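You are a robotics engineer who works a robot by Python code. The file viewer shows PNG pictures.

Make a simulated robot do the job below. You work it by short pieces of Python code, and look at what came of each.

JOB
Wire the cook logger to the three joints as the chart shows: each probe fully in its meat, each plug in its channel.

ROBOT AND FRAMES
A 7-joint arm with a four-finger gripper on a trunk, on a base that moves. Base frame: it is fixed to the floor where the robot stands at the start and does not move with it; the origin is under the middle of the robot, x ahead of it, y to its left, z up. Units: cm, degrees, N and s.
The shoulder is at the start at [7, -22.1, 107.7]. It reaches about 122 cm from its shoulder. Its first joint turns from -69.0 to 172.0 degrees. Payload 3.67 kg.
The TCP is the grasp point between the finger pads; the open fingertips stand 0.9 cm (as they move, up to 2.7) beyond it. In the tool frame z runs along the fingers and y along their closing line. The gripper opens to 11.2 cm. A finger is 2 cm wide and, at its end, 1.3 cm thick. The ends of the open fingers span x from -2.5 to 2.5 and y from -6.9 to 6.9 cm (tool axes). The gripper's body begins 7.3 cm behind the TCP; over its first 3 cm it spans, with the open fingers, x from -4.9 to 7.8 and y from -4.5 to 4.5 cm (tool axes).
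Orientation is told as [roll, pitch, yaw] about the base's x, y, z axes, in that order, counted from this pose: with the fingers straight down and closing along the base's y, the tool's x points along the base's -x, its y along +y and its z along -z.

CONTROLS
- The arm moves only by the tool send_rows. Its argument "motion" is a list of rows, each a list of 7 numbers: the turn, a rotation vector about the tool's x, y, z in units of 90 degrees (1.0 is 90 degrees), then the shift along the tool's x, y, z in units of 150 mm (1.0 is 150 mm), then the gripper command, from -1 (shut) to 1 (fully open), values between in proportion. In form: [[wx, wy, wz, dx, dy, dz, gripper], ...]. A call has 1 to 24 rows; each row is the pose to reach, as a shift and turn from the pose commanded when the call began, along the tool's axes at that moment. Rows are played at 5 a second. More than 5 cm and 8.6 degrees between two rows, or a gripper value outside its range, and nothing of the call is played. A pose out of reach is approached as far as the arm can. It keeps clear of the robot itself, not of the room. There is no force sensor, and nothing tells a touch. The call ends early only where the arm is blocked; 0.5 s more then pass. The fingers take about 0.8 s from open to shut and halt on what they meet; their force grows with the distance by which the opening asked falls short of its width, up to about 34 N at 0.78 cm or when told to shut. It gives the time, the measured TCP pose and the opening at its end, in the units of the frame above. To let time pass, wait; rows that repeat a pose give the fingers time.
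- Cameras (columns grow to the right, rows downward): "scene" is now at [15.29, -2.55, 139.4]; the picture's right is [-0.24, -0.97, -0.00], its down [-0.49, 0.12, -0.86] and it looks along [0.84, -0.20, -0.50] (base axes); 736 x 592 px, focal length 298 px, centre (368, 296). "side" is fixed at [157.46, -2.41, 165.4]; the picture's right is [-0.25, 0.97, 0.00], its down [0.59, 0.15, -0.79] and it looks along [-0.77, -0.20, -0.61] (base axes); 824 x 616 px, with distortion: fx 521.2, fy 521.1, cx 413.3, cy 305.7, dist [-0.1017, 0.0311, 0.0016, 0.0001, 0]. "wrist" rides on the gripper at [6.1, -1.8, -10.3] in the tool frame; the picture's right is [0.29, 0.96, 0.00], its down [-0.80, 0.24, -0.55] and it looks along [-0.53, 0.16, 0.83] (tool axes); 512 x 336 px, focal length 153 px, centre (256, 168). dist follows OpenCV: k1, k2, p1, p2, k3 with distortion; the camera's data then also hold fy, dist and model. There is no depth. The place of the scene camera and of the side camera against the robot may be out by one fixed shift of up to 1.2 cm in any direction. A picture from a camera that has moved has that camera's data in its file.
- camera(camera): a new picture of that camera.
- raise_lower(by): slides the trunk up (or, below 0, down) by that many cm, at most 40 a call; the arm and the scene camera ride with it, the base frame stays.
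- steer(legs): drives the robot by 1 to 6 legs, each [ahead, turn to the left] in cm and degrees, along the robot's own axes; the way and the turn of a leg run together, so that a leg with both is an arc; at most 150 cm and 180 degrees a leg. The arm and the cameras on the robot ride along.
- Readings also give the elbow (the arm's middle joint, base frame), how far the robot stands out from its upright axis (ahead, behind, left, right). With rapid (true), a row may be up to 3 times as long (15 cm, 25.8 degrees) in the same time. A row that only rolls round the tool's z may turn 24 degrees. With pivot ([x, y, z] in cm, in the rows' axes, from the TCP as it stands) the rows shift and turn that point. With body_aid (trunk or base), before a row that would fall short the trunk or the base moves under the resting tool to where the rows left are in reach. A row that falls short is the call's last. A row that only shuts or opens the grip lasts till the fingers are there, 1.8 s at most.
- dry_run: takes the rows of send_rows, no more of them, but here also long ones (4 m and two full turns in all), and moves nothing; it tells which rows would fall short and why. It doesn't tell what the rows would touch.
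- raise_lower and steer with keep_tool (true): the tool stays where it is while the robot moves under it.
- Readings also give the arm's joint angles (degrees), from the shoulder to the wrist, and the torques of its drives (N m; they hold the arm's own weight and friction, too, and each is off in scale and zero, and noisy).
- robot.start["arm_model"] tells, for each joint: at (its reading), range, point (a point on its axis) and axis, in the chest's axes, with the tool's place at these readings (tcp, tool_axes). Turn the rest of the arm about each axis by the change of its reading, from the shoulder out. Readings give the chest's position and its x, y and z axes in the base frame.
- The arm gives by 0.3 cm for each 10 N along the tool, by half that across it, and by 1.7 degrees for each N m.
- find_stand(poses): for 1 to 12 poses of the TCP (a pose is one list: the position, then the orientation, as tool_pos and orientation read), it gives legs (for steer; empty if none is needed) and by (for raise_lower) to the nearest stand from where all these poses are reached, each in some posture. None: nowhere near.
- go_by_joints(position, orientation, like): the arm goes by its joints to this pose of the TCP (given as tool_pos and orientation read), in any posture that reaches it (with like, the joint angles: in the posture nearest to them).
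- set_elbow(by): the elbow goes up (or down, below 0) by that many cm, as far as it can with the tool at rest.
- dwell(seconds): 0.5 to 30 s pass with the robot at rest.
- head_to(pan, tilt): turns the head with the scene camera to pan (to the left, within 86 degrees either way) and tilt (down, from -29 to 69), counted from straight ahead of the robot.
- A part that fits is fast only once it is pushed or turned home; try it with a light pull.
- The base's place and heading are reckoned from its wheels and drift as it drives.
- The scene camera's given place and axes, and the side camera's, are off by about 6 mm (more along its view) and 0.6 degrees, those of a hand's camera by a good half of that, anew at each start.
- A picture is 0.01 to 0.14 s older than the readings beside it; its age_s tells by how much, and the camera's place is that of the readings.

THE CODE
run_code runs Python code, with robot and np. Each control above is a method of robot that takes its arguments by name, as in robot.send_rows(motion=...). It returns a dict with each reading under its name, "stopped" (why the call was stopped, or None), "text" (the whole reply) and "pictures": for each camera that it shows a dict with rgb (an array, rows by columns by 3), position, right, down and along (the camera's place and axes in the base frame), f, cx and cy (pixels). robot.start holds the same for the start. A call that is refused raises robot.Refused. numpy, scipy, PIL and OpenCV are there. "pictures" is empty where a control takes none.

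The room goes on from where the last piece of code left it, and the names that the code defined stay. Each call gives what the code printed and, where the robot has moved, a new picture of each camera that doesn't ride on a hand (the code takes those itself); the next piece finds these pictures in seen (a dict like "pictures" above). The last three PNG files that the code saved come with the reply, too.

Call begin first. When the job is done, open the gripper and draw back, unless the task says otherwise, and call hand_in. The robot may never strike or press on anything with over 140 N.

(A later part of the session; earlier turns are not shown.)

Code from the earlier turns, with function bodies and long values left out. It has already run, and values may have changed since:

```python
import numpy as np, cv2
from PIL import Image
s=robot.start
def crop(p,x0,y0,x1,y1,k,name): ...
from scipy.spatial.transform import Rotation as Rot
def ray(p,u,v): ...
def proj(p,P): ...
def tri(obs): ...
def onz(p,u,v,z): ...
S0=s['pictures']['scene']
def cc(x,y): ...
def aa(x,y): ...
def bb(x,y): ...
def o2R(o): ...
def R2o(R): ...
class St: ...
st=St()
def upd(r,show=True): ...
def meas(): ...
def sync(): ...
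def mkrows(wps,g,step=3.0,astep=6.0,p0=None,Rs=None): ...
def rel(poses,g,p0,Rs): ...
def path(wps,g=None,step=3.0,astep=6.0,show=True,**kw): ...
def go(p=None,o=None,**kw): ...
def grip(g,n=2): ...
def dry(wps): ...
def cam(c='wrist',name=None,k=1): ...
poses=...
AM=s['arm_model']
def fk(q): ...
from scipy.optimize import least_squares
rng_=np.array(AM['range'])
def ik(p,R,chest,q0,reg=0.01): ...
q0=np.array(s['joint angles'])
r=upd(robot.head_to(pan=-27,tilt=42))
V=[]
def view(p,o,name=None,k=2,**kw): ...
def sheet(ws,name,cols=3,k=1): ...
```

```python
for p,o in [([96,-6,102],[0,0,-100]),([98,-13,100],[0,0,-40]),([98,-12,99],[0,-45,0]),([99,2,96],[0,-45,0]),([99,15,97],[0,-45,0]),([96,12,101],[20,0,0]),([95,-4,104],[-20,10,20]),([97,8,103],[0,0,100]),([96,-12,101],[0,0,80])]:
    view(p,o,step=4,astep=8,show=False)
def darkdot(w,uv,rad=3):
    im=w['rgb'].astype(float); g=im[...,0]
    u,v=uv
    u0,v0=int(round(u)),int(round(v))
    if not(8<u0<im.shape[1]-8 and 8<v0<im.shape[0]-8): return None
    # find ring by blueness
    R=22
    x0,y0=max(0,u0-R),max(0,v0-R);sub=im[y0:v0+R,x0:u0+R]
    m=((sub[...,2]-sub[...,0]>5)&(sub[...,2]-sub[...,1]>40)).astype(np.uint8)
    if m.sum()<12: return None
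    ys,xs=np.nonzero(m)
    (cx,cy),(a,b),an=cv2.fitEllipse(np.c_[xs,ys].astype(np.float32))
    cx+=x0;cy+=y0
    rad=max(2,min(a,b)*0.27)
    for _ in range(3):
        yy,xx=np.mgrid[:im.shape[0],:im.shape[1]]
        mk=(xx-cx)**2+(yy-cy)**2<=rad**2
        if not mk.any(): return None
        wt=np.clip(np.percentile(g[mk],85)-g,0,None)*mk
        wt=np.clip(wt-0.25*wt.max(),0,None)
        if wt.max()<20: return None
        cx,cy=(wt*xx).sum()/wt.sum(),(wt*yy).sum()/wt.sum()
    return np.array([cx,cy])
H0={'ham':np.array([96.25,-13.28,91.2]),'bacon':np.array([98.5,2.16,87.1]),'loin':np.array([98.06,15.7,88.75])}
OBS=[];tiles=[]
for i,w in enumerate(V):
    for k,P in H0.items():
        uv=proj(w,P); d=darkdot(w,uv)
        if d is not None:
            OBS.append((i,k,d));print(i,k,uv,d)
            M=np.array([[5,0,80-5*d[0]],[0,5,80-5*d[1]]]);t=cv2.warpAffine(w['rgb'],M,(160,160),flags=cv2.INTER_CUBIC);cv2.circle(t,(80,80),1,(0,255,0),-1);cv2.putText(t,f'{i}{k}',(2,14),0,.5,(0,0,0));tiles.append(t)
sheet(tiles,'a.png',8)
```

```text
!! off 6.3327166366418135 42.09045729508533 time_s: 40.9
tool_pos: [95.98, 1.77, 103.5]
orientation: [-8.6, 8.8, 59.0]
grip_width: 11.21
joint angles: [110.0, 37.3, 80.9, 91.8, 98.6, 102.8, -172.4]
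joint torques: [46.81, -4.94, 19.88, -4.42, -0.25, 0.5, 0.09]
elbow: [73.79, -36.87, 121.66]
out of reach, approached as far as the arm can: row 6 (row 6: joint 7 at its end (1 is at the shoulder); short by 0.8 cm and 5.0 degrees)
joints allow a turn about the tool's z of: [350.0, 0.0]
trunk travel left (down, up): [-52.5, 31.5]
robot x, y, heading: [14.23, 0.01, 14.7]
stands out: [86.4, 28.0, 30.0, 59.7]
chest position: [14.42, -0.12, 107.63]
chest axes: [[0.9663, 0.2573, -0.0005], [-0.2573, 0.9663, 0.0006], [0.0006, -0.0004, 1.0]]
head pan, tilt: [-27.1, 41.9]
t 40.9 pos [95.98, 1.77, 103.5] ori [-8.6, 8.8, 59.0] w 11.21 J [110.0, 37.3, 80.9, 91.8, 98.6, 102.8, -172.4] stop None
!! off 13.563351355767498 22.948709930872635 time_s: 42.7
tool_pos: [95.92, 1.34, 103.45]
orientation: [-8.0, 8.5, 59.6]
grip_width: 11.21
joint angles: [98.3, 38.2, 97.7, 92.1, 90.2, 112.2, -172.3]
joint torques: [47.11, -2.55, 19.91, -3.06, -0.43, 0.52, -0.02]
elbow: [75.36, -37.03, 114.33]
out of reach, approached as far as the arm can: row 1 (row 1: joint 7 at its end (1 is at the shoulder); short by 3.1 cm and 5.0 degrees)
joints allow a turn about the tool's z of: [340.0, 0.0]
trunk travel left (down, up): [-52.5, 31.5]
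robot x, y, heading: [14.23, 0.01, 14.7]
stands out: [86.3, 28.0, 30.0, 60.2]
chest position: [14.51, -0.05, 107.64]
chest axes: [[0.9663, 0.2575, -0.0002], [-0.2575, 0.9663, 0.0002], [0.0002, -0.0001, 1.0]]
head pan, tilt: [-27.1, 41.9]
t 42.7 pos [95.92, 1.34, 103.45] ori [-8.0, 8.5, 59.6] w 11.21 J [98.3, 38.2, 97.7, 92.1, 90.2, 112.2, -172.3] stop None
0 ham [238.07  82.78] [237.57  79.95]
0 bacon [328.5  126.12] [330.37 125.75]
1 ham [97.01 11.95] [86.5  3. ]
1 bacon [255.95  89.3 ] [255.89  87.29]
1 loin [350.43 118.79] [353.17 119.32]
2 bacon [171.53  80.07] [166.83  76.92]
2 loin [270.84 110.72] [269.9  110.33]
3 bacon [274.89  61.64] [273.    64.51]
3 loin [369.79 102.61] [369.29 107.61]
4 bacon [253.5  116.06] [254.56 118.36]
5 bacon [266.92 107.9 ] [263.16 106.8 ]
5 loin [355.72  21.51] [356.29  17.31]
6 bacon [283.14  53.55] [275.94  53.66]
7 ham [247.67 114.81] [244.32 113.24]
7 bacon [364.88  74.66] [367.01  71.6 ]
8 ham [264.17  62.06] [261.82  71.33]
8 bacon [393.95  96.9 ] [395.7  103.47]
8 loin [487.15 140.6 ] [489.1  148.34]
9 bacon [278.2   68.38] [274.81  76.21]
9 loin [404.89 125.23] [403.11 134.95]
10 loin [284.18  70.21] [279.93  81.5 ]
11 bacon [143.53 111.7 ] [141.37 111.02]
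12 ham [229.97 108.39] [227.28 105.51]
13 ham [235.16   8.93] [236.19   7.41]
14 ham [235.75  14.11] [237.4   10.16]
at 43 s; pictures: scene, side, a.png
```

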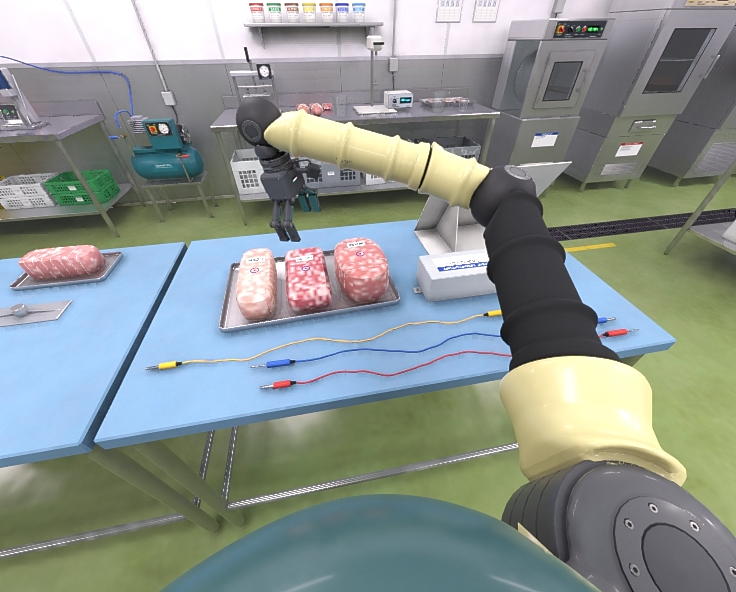

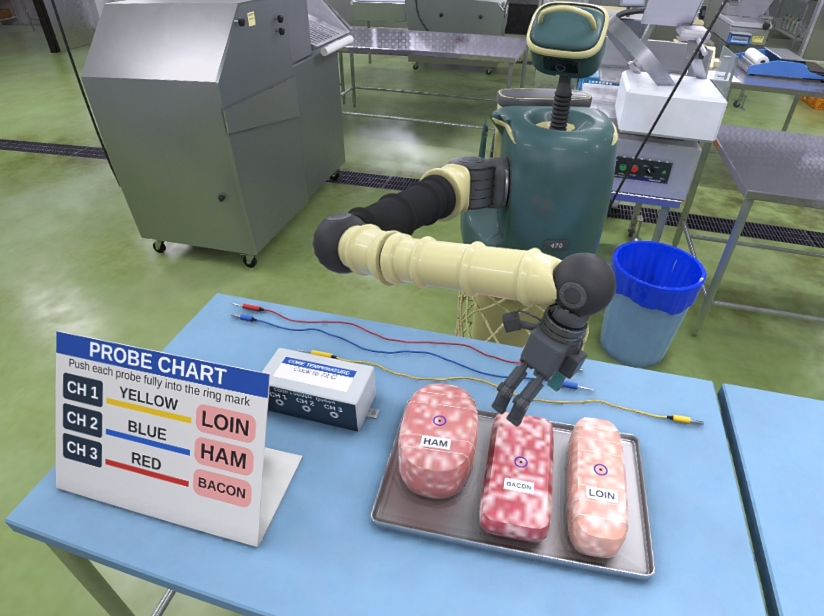

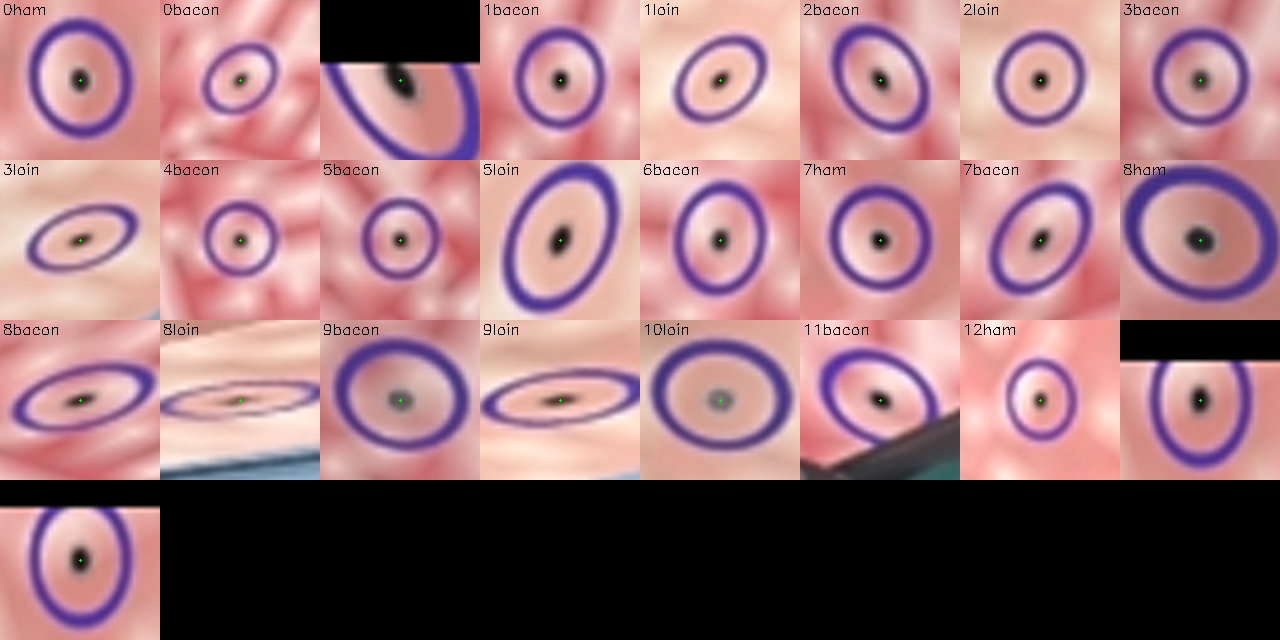

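```python
def camR(w): return np.stack([w['right'],w['down'],w['along']],1)
for w in V[:4]:
    print(w['tR'].T@(w['position']-w['tp']), (w['tR'].T@camR(w)).ravel().round(4))
def orth(M):
    u,_,vt=np.linalg.svd(M);return u@vt
Rc0=orth(np.mean([w['tR'].T@camR(w) for w in V],0)); tc0=np.mean([w['tR'].T@(w['position']-w['tp']) for w in V],0)
CAL=np.zeros(9)
def fix(w,c=None,dp=np.zeros(6)):
    c=CAL if c is None else c
    tR=w['tR']@Rot.from_rotvec(np.radians(dp[3:])).as_matrix()
    R=tR@Rc0@Rot.from_rotvec(np.radians(c[3:6])).as_matrix()
    return dict(w,position=w['tp']+dp[:3]+tR@(tc0+c[:3]),right=R[:,0],down=R[:,1],along=R[:,2],f=152.8+c[6],cx=255.5+c[7],cy=167.5+c[8])
OB=[o for o in OBS if not(o[0]==1 and o[1]=='ham')]
keys=list(H0)
def res(x):
    c=x[:9];P=dict(zip(keys,x[9:18].reshape(3,3)));dp=x[18:].reshape(-1,6)
    r=[(proj(fix(V[i],c,dp[i]),P[k])-d)/0.2 for i,k,d in OB]
    return np.r_[np.ravel(r),c[:3]/.4,c[3:6]/.4,c[6]/.3,c[7:]/.3,(dp/np.array([.04]*3+[.1]*3)).ravel()]
x0=np.r_[np.zeros(9),np.ravel([H0[k] for k in keys]),np.zeros(6*len(V))]
sol=least_squares(res,x0);x=sol.x
cov=np.linalg.inv(sol.jac.T@sol.jac)
print('cal',x[:9],np.sqrt(np.diag(cov))[:9]);print(x[9:18].reshape(3,3),np.sqrt(np.diag(cov))[9:18]);print('cost',2*sol.cost,2*len(OB))
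CAL=x[:9].copy();H=dict(zip(keys,x[9:18].reshape(3,3)))
print(np.array([proj(fix(V[i]),H[k])-d for i,k,d in OB]).T)
ok=go(st.p+[-5,0,10],[0,0,45])
if ok: r=upd(robot.go_by_joints(position=[88,-5,113],orientation=[0,0,45],like=[155,-5,-10,100,10,-62,-45]));sync()
```

```text
[  6.16  -1.81 -10.17] [ 0.29 -0.8  -0.53  0.96  0.24  0.16  0.   -0.55  0.83]
[  6.13  -1.74 -10.23] [ 0.29 -0.8  -0.53  0.96  0.24  0.16 -0.   -0.55  0.83]
[  6.15  -1.86 -10.1 ] [ 0.29 -0.8  -0.53  0.96  0.24  0.16 -0.   -0.55  0.83]
[  6.21  -1.69 -10.22] [ 0.29 -0.8  -0.53  0.96  0.24  0.16 -0.   -0.55  0.83]
cal [ 0.42  0.16 -0.31 -0.3   0.   -0.01  0.07  0.21  0.01] [0.09 0.05 0.07 0.23 0.11 0.1  0.29 0.27 0.28]
[[ 95.6  -13.13  92.41]
 [ 97.94   2.22  88.25]
 [ 97.68  15.75  89.92]] [0.03 0.03 0.07 0.02 0.02 0.06 0.04 0.04 0.06]
cost 40.109922056307774 48
[[-0.6  -0.59 -0.28 -0.29  0.15 -0.32  0.97  0.8   0.1  -0.05  0.26 -0.34  0.69  0.78  0.49  0.77  0.99  0.44  0.45  0.14  0.02 -0.28 -0.47 -0.84]
 [-0.34 -0.38  0.01  0.16  0.2   0.11  0.73  0.48 -0.13 -0.23 -0.49  1.33 -0.84 -0.46 -0.12  0.11  0.26 -0.17 -0.1   0.09  0.23 -0.13 -0.23 -0.29]]
t 44.5 pos [90.89, 1.29, 113.25] ori [-0.2, 0.4, 45.1] w 11.21 J [113.8, 42.1, 88.1, 95.3, 109.0, 102.5, -155.4] stop None
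t 50.7 pos [87.99, -4.98, 113.13] ori [0.2, -0.1, 45.2] w 11.21 J [161.5, -7.0, -8.0, 102.1, 10.7, -60.7, -41.0] stop None
at 51 s; pictures: scene, side
```

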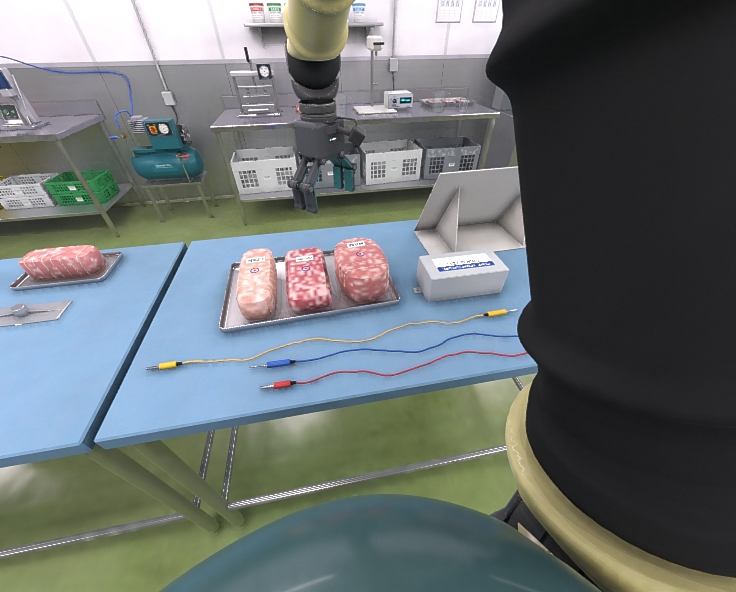

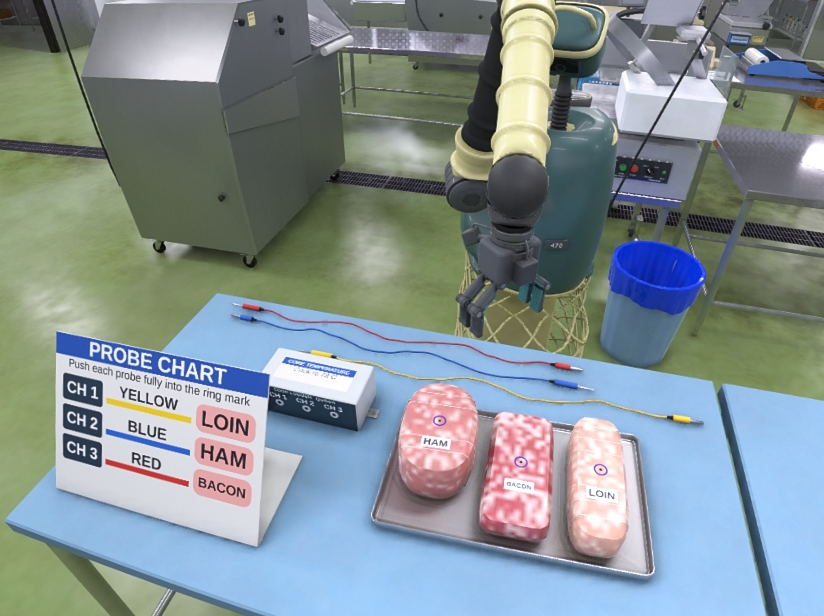

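```python
def fix(w,c=None,dp=np.zeros(6)):
    c=CAL if c is None else c
    tR=orth(camR(w))@Rc0.T; tp=w['position']-tR@tc0
    tR=tR@Rot.from_rotvec(np.radians(dp[3:])).as_matrix()
    R=tR@Rc0@Rot.from_rotvec(np.radians(c[3:6])).as_matrix()
    return dict(w,position=tp+dp[:3]+tR@(tc0+c[:3]),right=R[:,0],down=R[:,1],along=R[:,2],f=152.8+c[6],cx=255.5+c[7],cy=167.5+c[8],tp2=tp,tR2=tR)
def res(x):
    c=x[:9];P=dict(zip(keys,x[9:18].reshape(3,3)))
    r=[(proj(fix(V[i],c),P[k])-d)/0.2 for i,k,d in OB]
    return np.r_[np.ravel(r),c[:3]/.4,c[3:6]/.4,c[6]/.3,c[7:]/.3]
sol=least_squares(res,x0[:18]);x=sol.x
cov=np.linalg.inv(sol.jac.T@sol.jac)
print('cal',x[:9],np.sqrt(np.diag(cov))[:9]);print(x[9:18].reshape(3,3),np.sqrt(np.diag(cov))[9:18]);print('cost',2*sol.cost,2*len(OB))
print(np.array([proj(fix(V[i],x[:9]),x[9:18].reshape(3,3)[keys.index(k)])-d for i,k,d in OB]).T)
print(tc0)
go([80,-5,110],[0,0,0])
grip(-0.74,4); wg=cam(); crop(wg,170,80,350,250,6,'a.png')
grip(-0.4,4); wg2=cam(); crop(wg2,170,80,350,250,6,'b.png')
```

```text
cal [ 0.37  0.14 -0.22 -0.22 -0.29 -0.04  0.21 -0.93  0.06] [0.05 0.03 0.04 0.12 0.05 0.04 0.27 0.22 0.24]
[[ 95.63 -13.1   92.31]
 [ 97.91   2.22  88.2 ]
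 [ 97.69  15.72  89.87]] [0.02 0.01 0.03 0.01 0.01 0.03 0.02 0.02 0.03]
cost 323.90275190832637 48
[[-0.14  0.34 -0.65 -0.08  0.14  0.07  0.13  0.49  0.45 -0.43 -0.22  1.15 -0.57 -0.27 -0.27 -0.37 -0.51  0.29  0.72 -0.21 -0.01  0.82  0.02 -0.47]
 [-0.08 -0.48 -0.5  -0.11  0.37  0.6   0.15  0.36 -0.41  0.12  0.3  -0.3  -0.45 -0.7   0.18  0.02  0.34  0.12  0.32 -0.69  0.17  0.49 -1.37  1.53]]
[  6.17  -1.79 -10.24]
t 52.8 pos [79.87, -5.08, 110.03] ori [-0.1, -0.4, -0.3] w 11.21 J [167.3, -12.5, -8.5, 114.7, 16.9, -55.1, -0.4] stop None
t 54.3 pos [80.06, -5.02, 109.94] ori [-0.2, -0.4, -0.3] w 1.46 J [167.2, -12.5, -8.5, 114.6, 16.9, -55.2, -0.4] stop None
t 55.5 pos [80.01, -5.05, 109.98] ori [-0.1, -0.4, -0.3] w 3.35 J [167.3, -12.5, -8.5, 114.7, 16.9, -55.2, -0.4] stop None
at 56 s; pictures: scene, side, a.png, b.png
```

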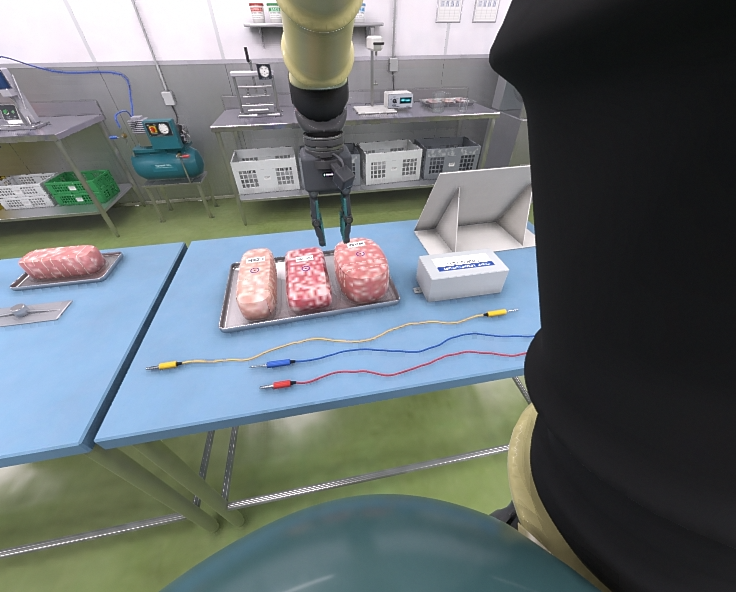

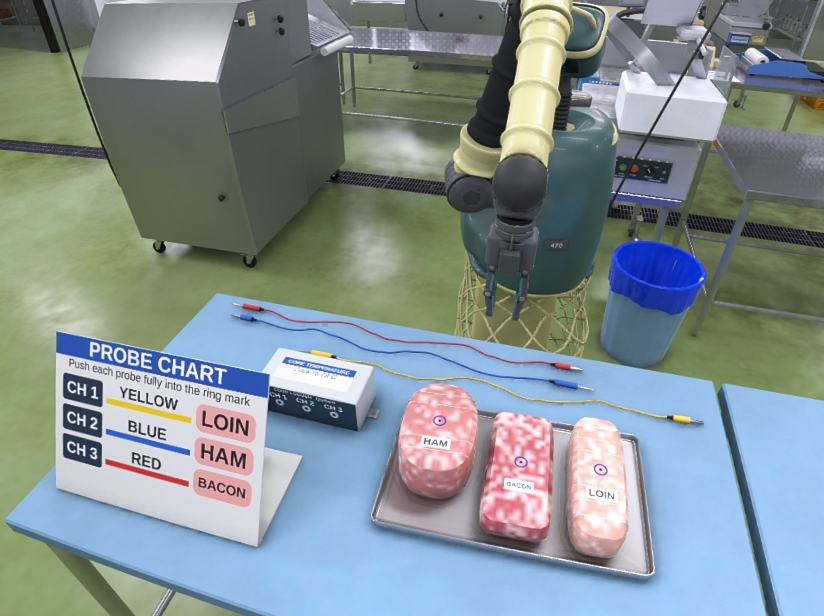

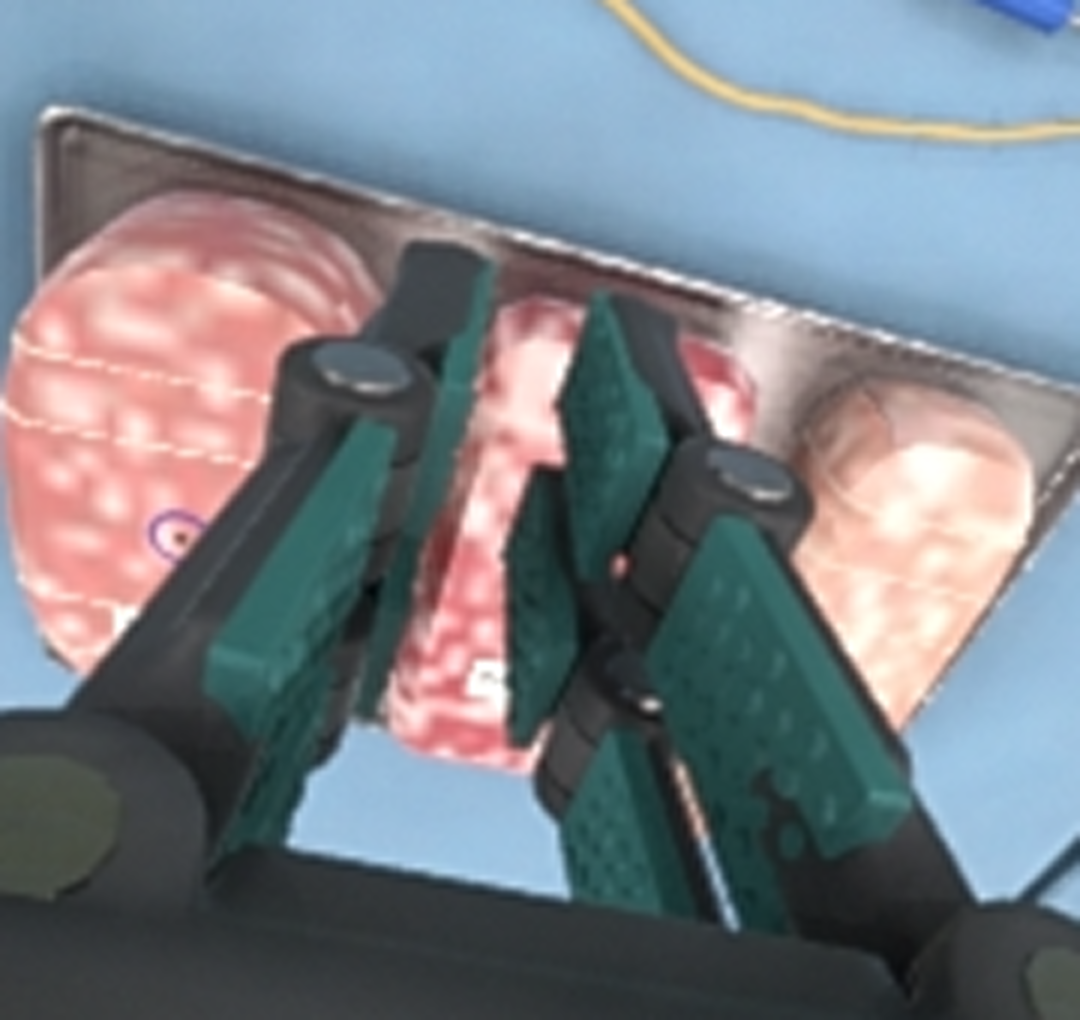

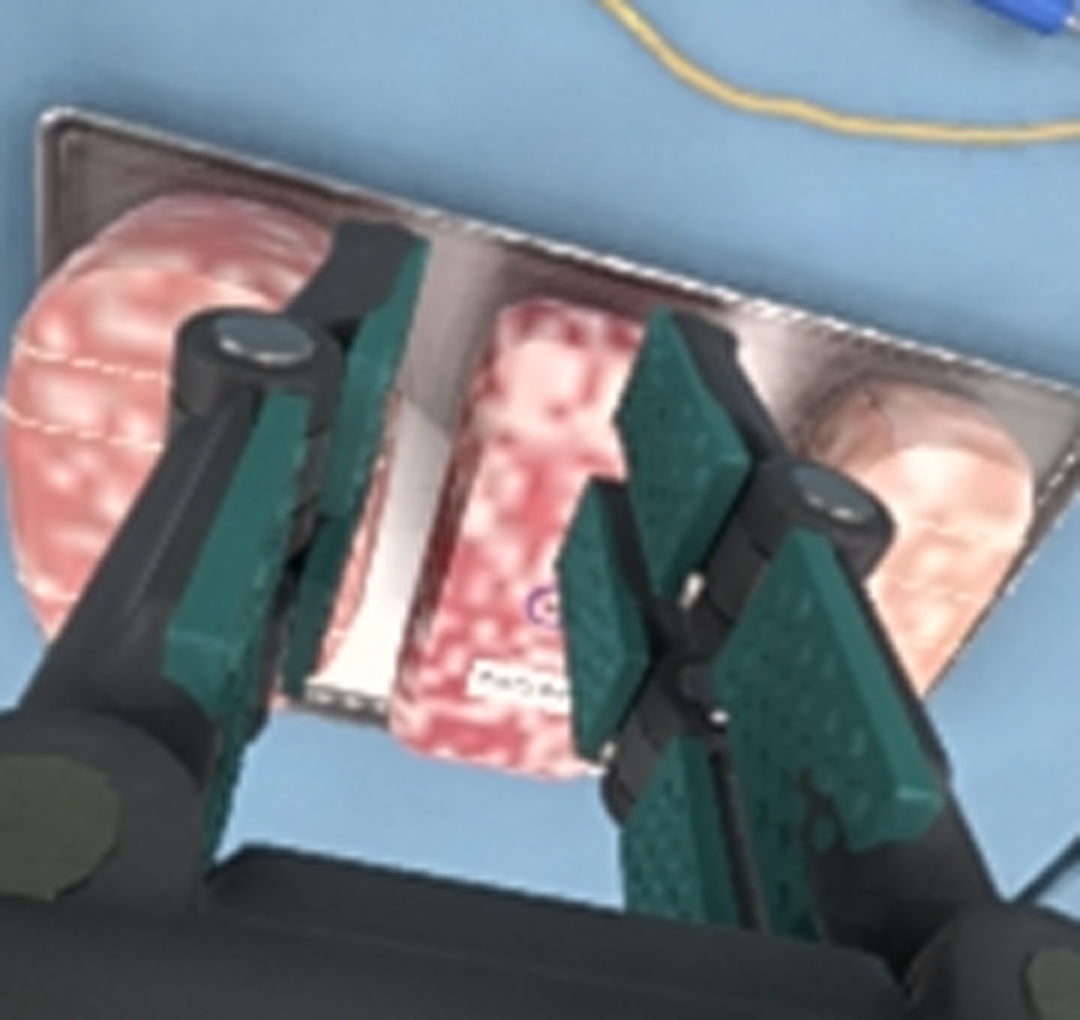

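```python
def fix(w,c=None,dp=np.zeros(6)):
    c=CAL if c is None else c
    tR=orth(camR(w))@Rc0.T; tp=w['position']-tR@tc0
    tR=orth(tR+w['tR']); tp=(tp+w['tp'])/2
    tR=tR@Rot.from_rotvec(np.radians(dp[3:])).as_matrix()
    R=tR@Rc0@Rot.from_rotvec(np.radians(c[3:6])).as_matrix()
    return dict(w,position=tp+dp[:3]+tR@(tc0+c[:3]),right=R[:,0],down=R[:,1],along=R[:,2],f=152.8+c[6],cx=255.5+c[7],cy=167.5+c[8],tp2=tp,tR2=tR)
def toolcam(c=None):
    c=CAL if c is None else c
    R=Rc0@Rot.from_rotvec(np.radians(c[3:6])).as_matrix()
    return dict(position=tc0+c[:3],right=R[:,0],down=R[:,1],along=R[:,2],f=152.8+c[6],cx=255.5+c[7],cy=167.5+c[8])
def px(x,y,x0,y0,k): return np.array([x0+(x+.5)/k-.5,y0+(y+.5)/k-.5])
FC=[((595,292),2.5,.73,0),((557,403),.5,.73,0),((535,467),-.5,.73,0),((505,548),-2.5,.73,0),((496,265),2.5,-.73,0),
    ((652,310),2.5,1.675,1),((614,420),.5,1.675,1),((588,480),-.5,1.675,1),((556,566),-2.5,1.675,1),((430,241),2.5,-1.675,1)]
def res(x):
    c=x[:9];P=dict(zip(keys,x[9:18].reshape(3,3)));dp=x[20:].reshape(-1,6)
    r=[(proj(fix(V[i],c,dp[i]),P[k])-d)/0.2 for i,k,d in OB]
    r2=[(proj(toolcam(c),[a,b,x[18+j]])-px(*uv,170,80,6))/0.7 for uv,a,b,j in FC]
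    return np.r_[np.ravel(r),np.ravel(r2),c[:3]/.4,c[3:6]/.4,c[6]/.2,c[7:]/.2,(dp/np.array([.04]*3+[.08]*3)).ravel()]
x0=np.r_[np.zeros(9),np.ravel([H0[k] for k in keys]),2.7,2.7,np.zeros(6*len(V))]
sol=least_squares(res,x0);x=sol.x
cov=np.linalg.inv(sol.jac.T@sol.jac)
print('cal',x[:9],np.sqrt(np.diag(cov))[:9]);print(x[9:18].reshape(3,3),x[18:20]);print('cost',2*sol.cost,2*len(OB))
CAL=x[:9].copy();H=dict(zip(keys,x[9:18].reshape(3,3)))
print(np.array([proj(fix(V[i]),H[k])-d for i,k,d in OB]).T)
print(np.array([proj(toolcam(),[a,b,x[18+j]])-px(*uv,170,80,6) for uv,a,b,j in FC]).T)
```

```text
cal [ 0.35  0.1  -0.26 -0.17  0.05  0.09  0.01 -0.05 -0.01] [0.07 0.04 0.06 0.18 0.09 0.08 0.2  0.19 0.19]
[[ 95.6  -13.14  92.39]
 [ 97.92   2.21  88.24]
 [ 97.66  15.71  89.94]] [2.55 2.52]
cost 47.0771165234145 48
[[-0.36 -0.13 -0.34 -0.12  0.11 -0.04  0.63  0.53  0.43 -0.15 -0.34  0.45  0.07  0.06  0.26 -0.03 -0.44  0.67  0.6   0.09 -0.06  0.24 -0.13 -0.54]
 [-0.32 -0.43 -0.18 -0.15  0.36  0.24  0.61  0.47 -0.18  0.07  0.15  0.74 -0.55 -0.46  0.07  0.11  0.16  0.07  0.13 -0.2   0.34  0.1  -1.06  0.36]]
[[-0.18 -0.9  -0.38 -1.05  0.3   0.43 -0.97 -0.09 -0.98  0.6 ]
 [-0.53  0.75 -1.09  1.32 -0.78 -0.43  0.61 -0.73  0.55  0.15]]
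at 56 s; pictures: none, as the robot has not moved
```

```python
L=[]
def view(p,o,name=None,k=2,lst=None,**kw):
    kw.setdefault('step',4);kw.setdefault('astep',8)
    ok=go(p,o,**kw)
    assert ok
    upd(robot.dwell(seconds=0.5),False)
    w=cam('wrist',name,k)
    if lst is not None: lst.append(w)
    return w
grip(0.0)
go([95,-18,108],[0,0,-90],step=4,astep=8)
view([106,-24,99],[0,0,-135],'a.png',2.5,L)
view([100,-27,99],[0,0,-90],'b.png',2.5,L)
```

```text
t 56.3 pos [80.0, -5.11, 109.83] ori [-0.1, -0.3, -0.3] w 5.56 J [167.2, -12.5, -8.6, 114.6, 16.9, -55.2, -0.4] stop None
t 59.2 pos [94.81, -18.29, 107.94] ori [0.0, -0.1, -90.3] w 5.56 J [147.3, -13.3, -32.9, 97.3, 30.4, -63.3, 67.1] stop None
t 60.8 pos [105.96, -23.9, 98.91] ori [0.1, -0.1, -135.1] w 5.56 J [129.2, -8.7, -42.6, 81.7, 40.6, -65.7, 105.4] stop None
t 62.9 pos [99.94, -27.07, 99.05] ori [0.1, -0.2, -90.0] w 5.56 J [138.6, -3.9, -34.8, 92.2, 29.9, -57.0, 62.2] stop None
at 63 s; pictures: scene, side, a.png, b.png
```

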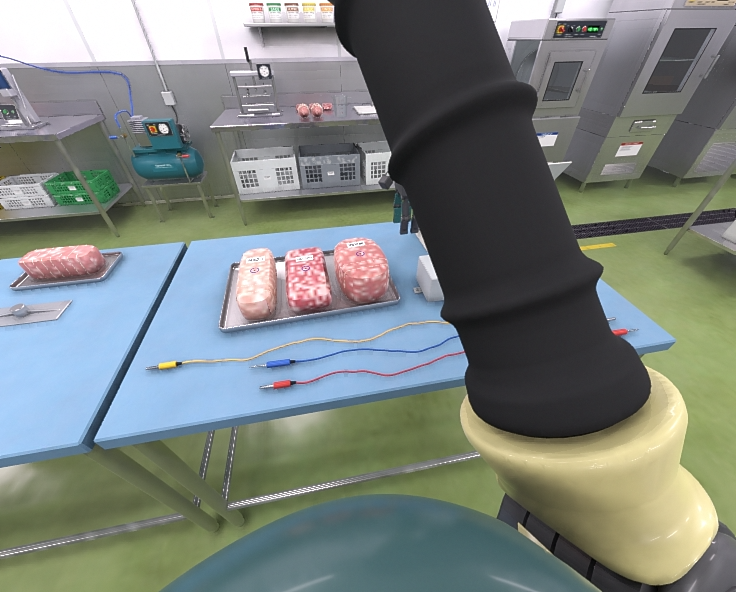

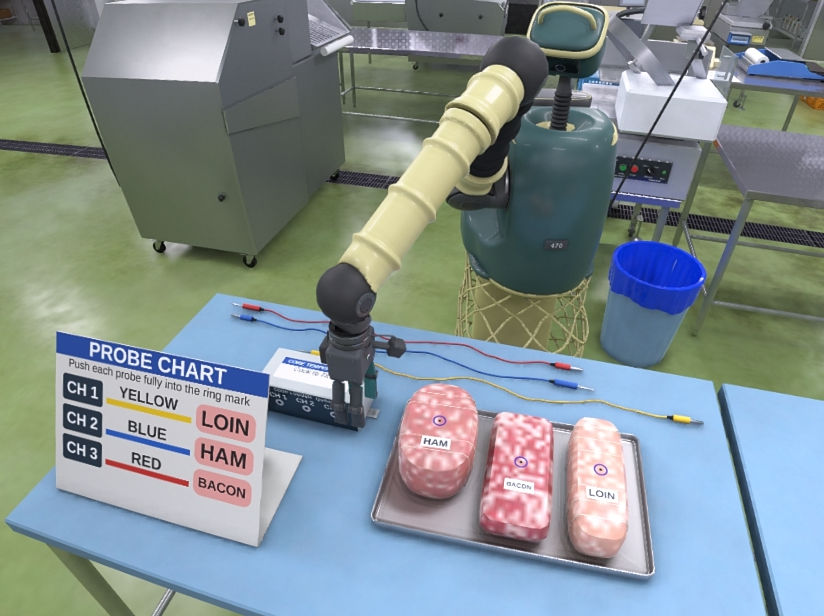

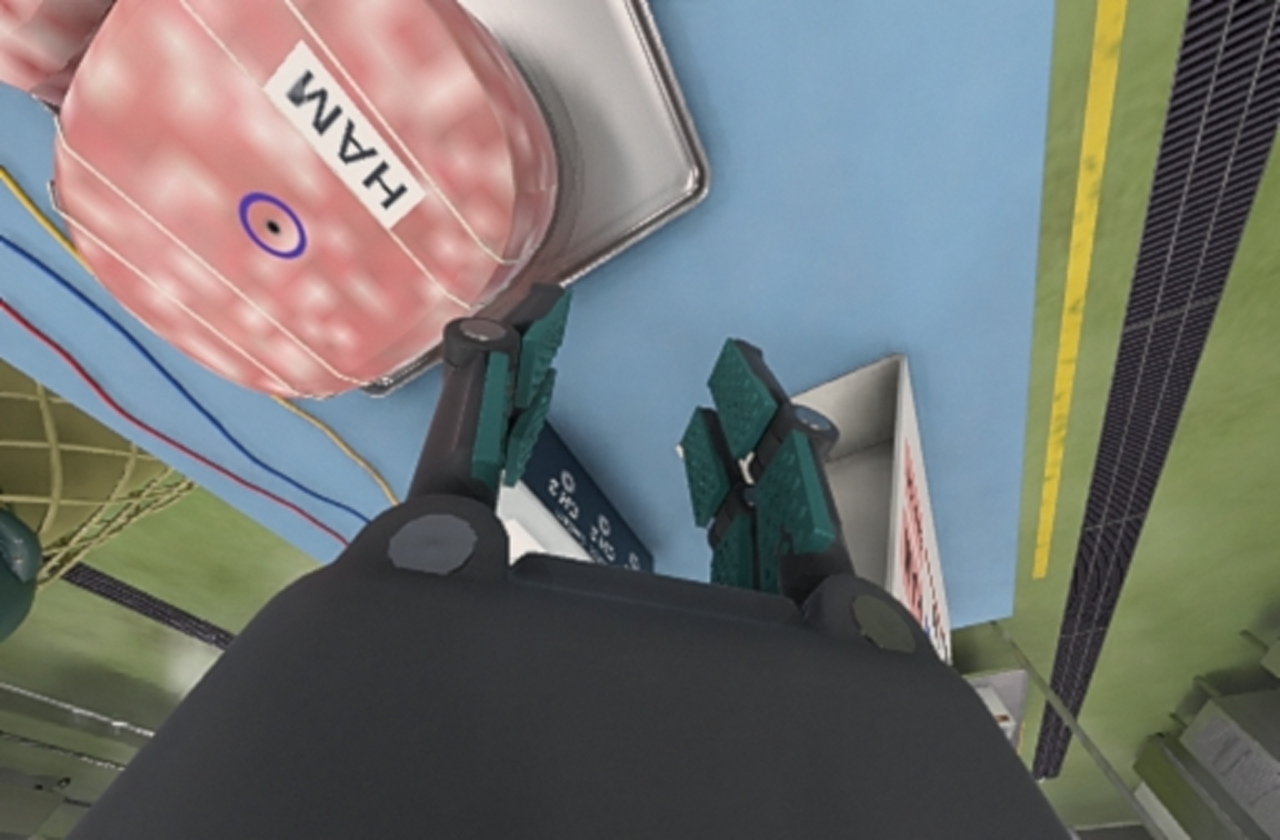

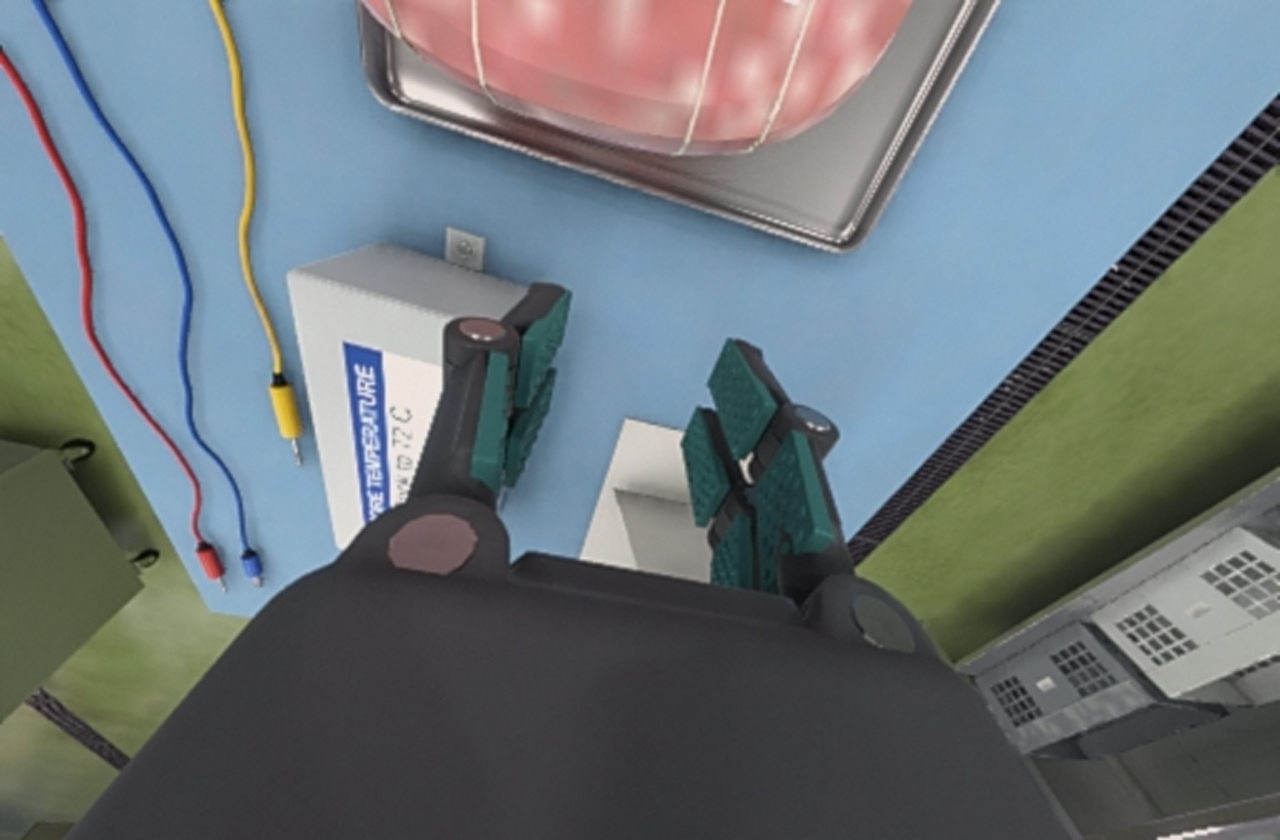

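```python
f0,f1=fix(L[0]),fix(L[1])
def P25(f,x,y): return (f,*px(x,y,0,0,2.5))
print('plate corner',tri([P25(f0,676,446),P25(f1,626,419)]), onz(*P25(f1,626,419),82.1))
print('rib base',onz(*P25(f1,615,489),82.1),'plate edge',onz(*P25(f1,581,556),82.1),'front',onz(*P25(f0,900,355),82.1))
print('tray corner',tri([P25(f0,700,195),P25(f1,848,248)]))
print('screw',onz(*P25(f1,465,248),82.2))
for uv in [(567,481),(603,525),(634,560)]:
    o,d=ray(*P25(f0,*uv));print(o+d*(94.4-o[0])/d[0])
S1=seen['scene']
for nm,a,b in [('rib top',(425,243),(460,187)),('rib2 top',(487,238),(535,179)),('rib bot',(425,294),(456,252)),('rib2 bot',(485,289),(523,246))]:
    o,d=ray(S0,*a); print(nm,[ (o+d*(x-o[0])/d[0]).round(1) for x in (105,108,111)])
grip(0.3)
view([102,-30,93],[0,0,-135],'a.png',2.5,L)
```

```text
plate corner (array([102.37, -38.26,  82.39]), array([0.02, 0.02])) [102.42 -38.47  82.1 ]
rib base [103.58 -46.8   82.1 ] plate edge [102.48 -58.08  82.1 ] front [121.44 -38.65  82.1 ]
tray corner (array([111.75, -21.05,  84.36]), array([0.03, 0.03]))
screw [ 88.57 -28.26  82.2 ]
[ 94.4  -33.91  86.93]
[ 94.4  -39.45  87.2 ]
[ 94.4  -45.02  87.16]
rib top [array([105. , -44.4, 103.6]), array([108. , -45.8, 102.4]), array([111. , -47.2, 101.2])]
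rib2 top [array([105. , -68.3, 103.4]), array([108. , -70.5, 102.2]), array([111. , -72.7, 101. ])]
rib bot [array([105. , -46.5,  83.2]), array([108. , -48. ,  81.3]), array([111. , -49.5,  79.4])]
rib2 bot [array([105. , -72.2,  82. ]), array([108. , -74.6,  80.1]), array([111. , -76.9,  78.1])]
t 64.1 pos [99.86, -27.08, 99.19] ori [0.0, -0.2, -90.2] w 7.23 J [138.6, -4.0, -34.9, 92.2, 29.8, -57.1, 62.3] stop None
t 65.8 pos [101.94, -30.12, 92.9] ori [0.3, -0.3, -135.1] w 7.23 J [128.9, -5.7, -42.4, 89.7, 41.9, -57.7, 98.0] stop None
at 66 s; pictures: scene, side, a.png
```

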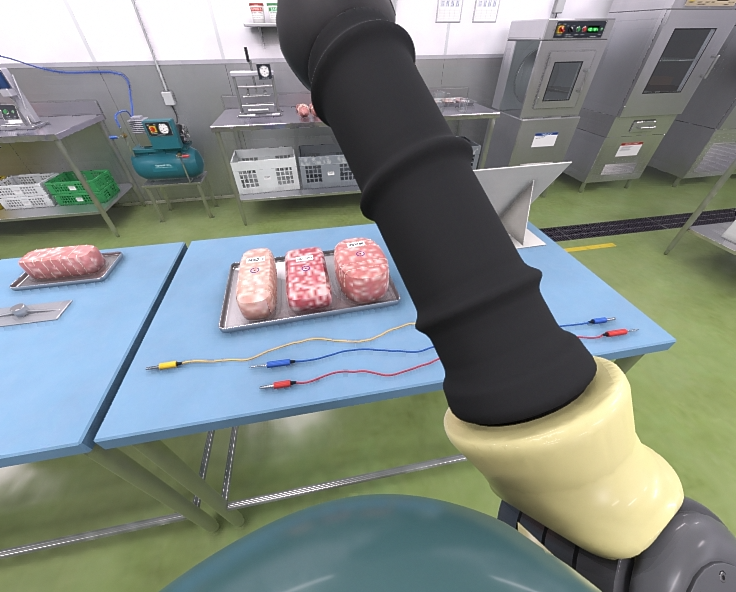

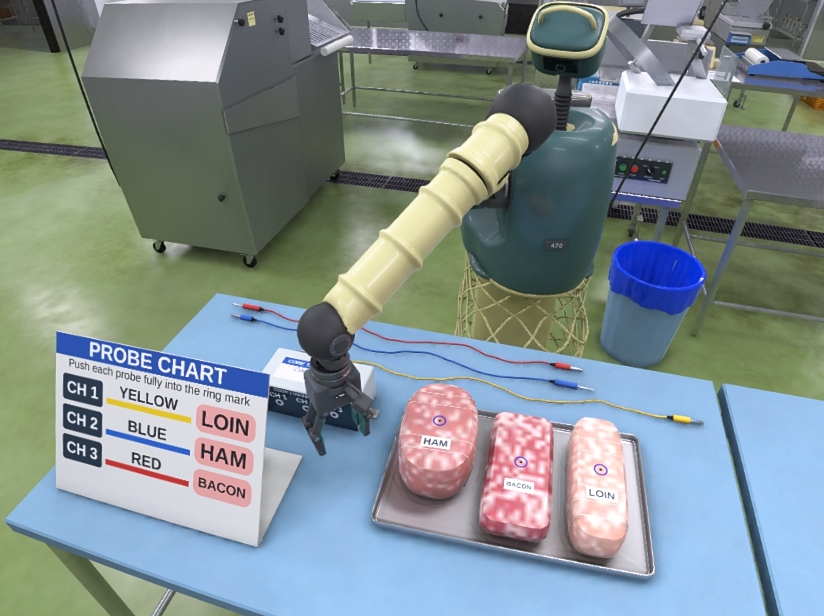

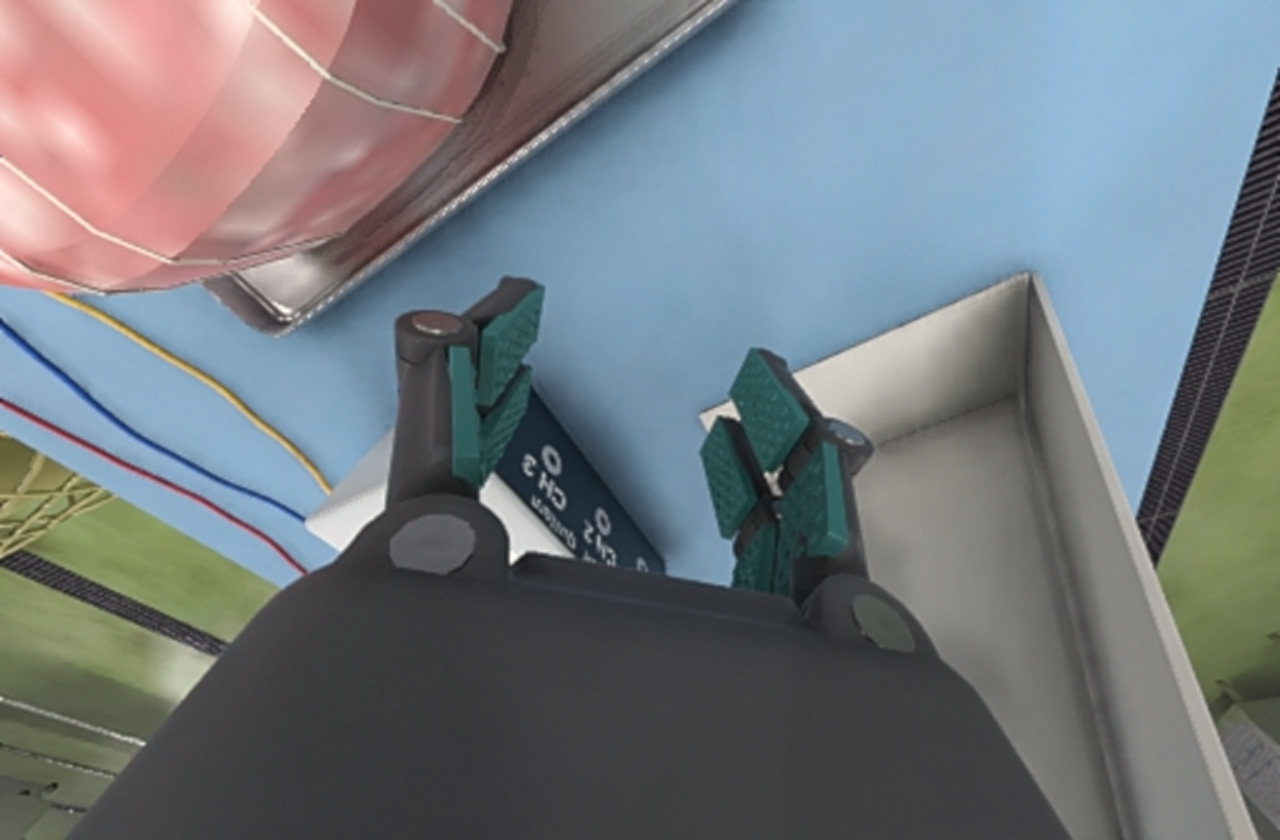

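```python
grip(0.0)
view([100,-31,92],[0,0,-170],None,2.5,L)
view([103,-29,90],[0,22,-160],None,2.5,L)
view([108,-29,89],[0,-15,-160],None,2.5,L) if False else None
for i,w in enumerate(L[-2:]): Image.fromarray(cv2.resize(w['rgb'],None,fx=2.5,fy=2.5,interpolation=cv2.INTER_CUBIC)).save('ab'[i]+'.png')
```

```text
t 67.0 pos [101.96, -29.91, 93.09] ori [0.2, -0.1, -135.0] w 5.56 J [129.0, -5.5, -42.4, 89.5, 41.8, -58.0, 97.9] stop None
t 68.6 pos [99.93, -31.14, 92.03] ori [0.0, 0.2, -169.9] w 5.56 J [126.0, -8.9, -48.2, 93.0, 50.2, -59.9, 125.5] stop None
t 70.4 pos [102.85, -29.09, 89.99] ori [0.3, 21.9, -160.1] w 5.56 J [134.2, -1.1, -35.9, 101.1, 68.1, -37.8, 97.9] stop None
at 71 s; pictures: scene, side, a.png, b.png
```

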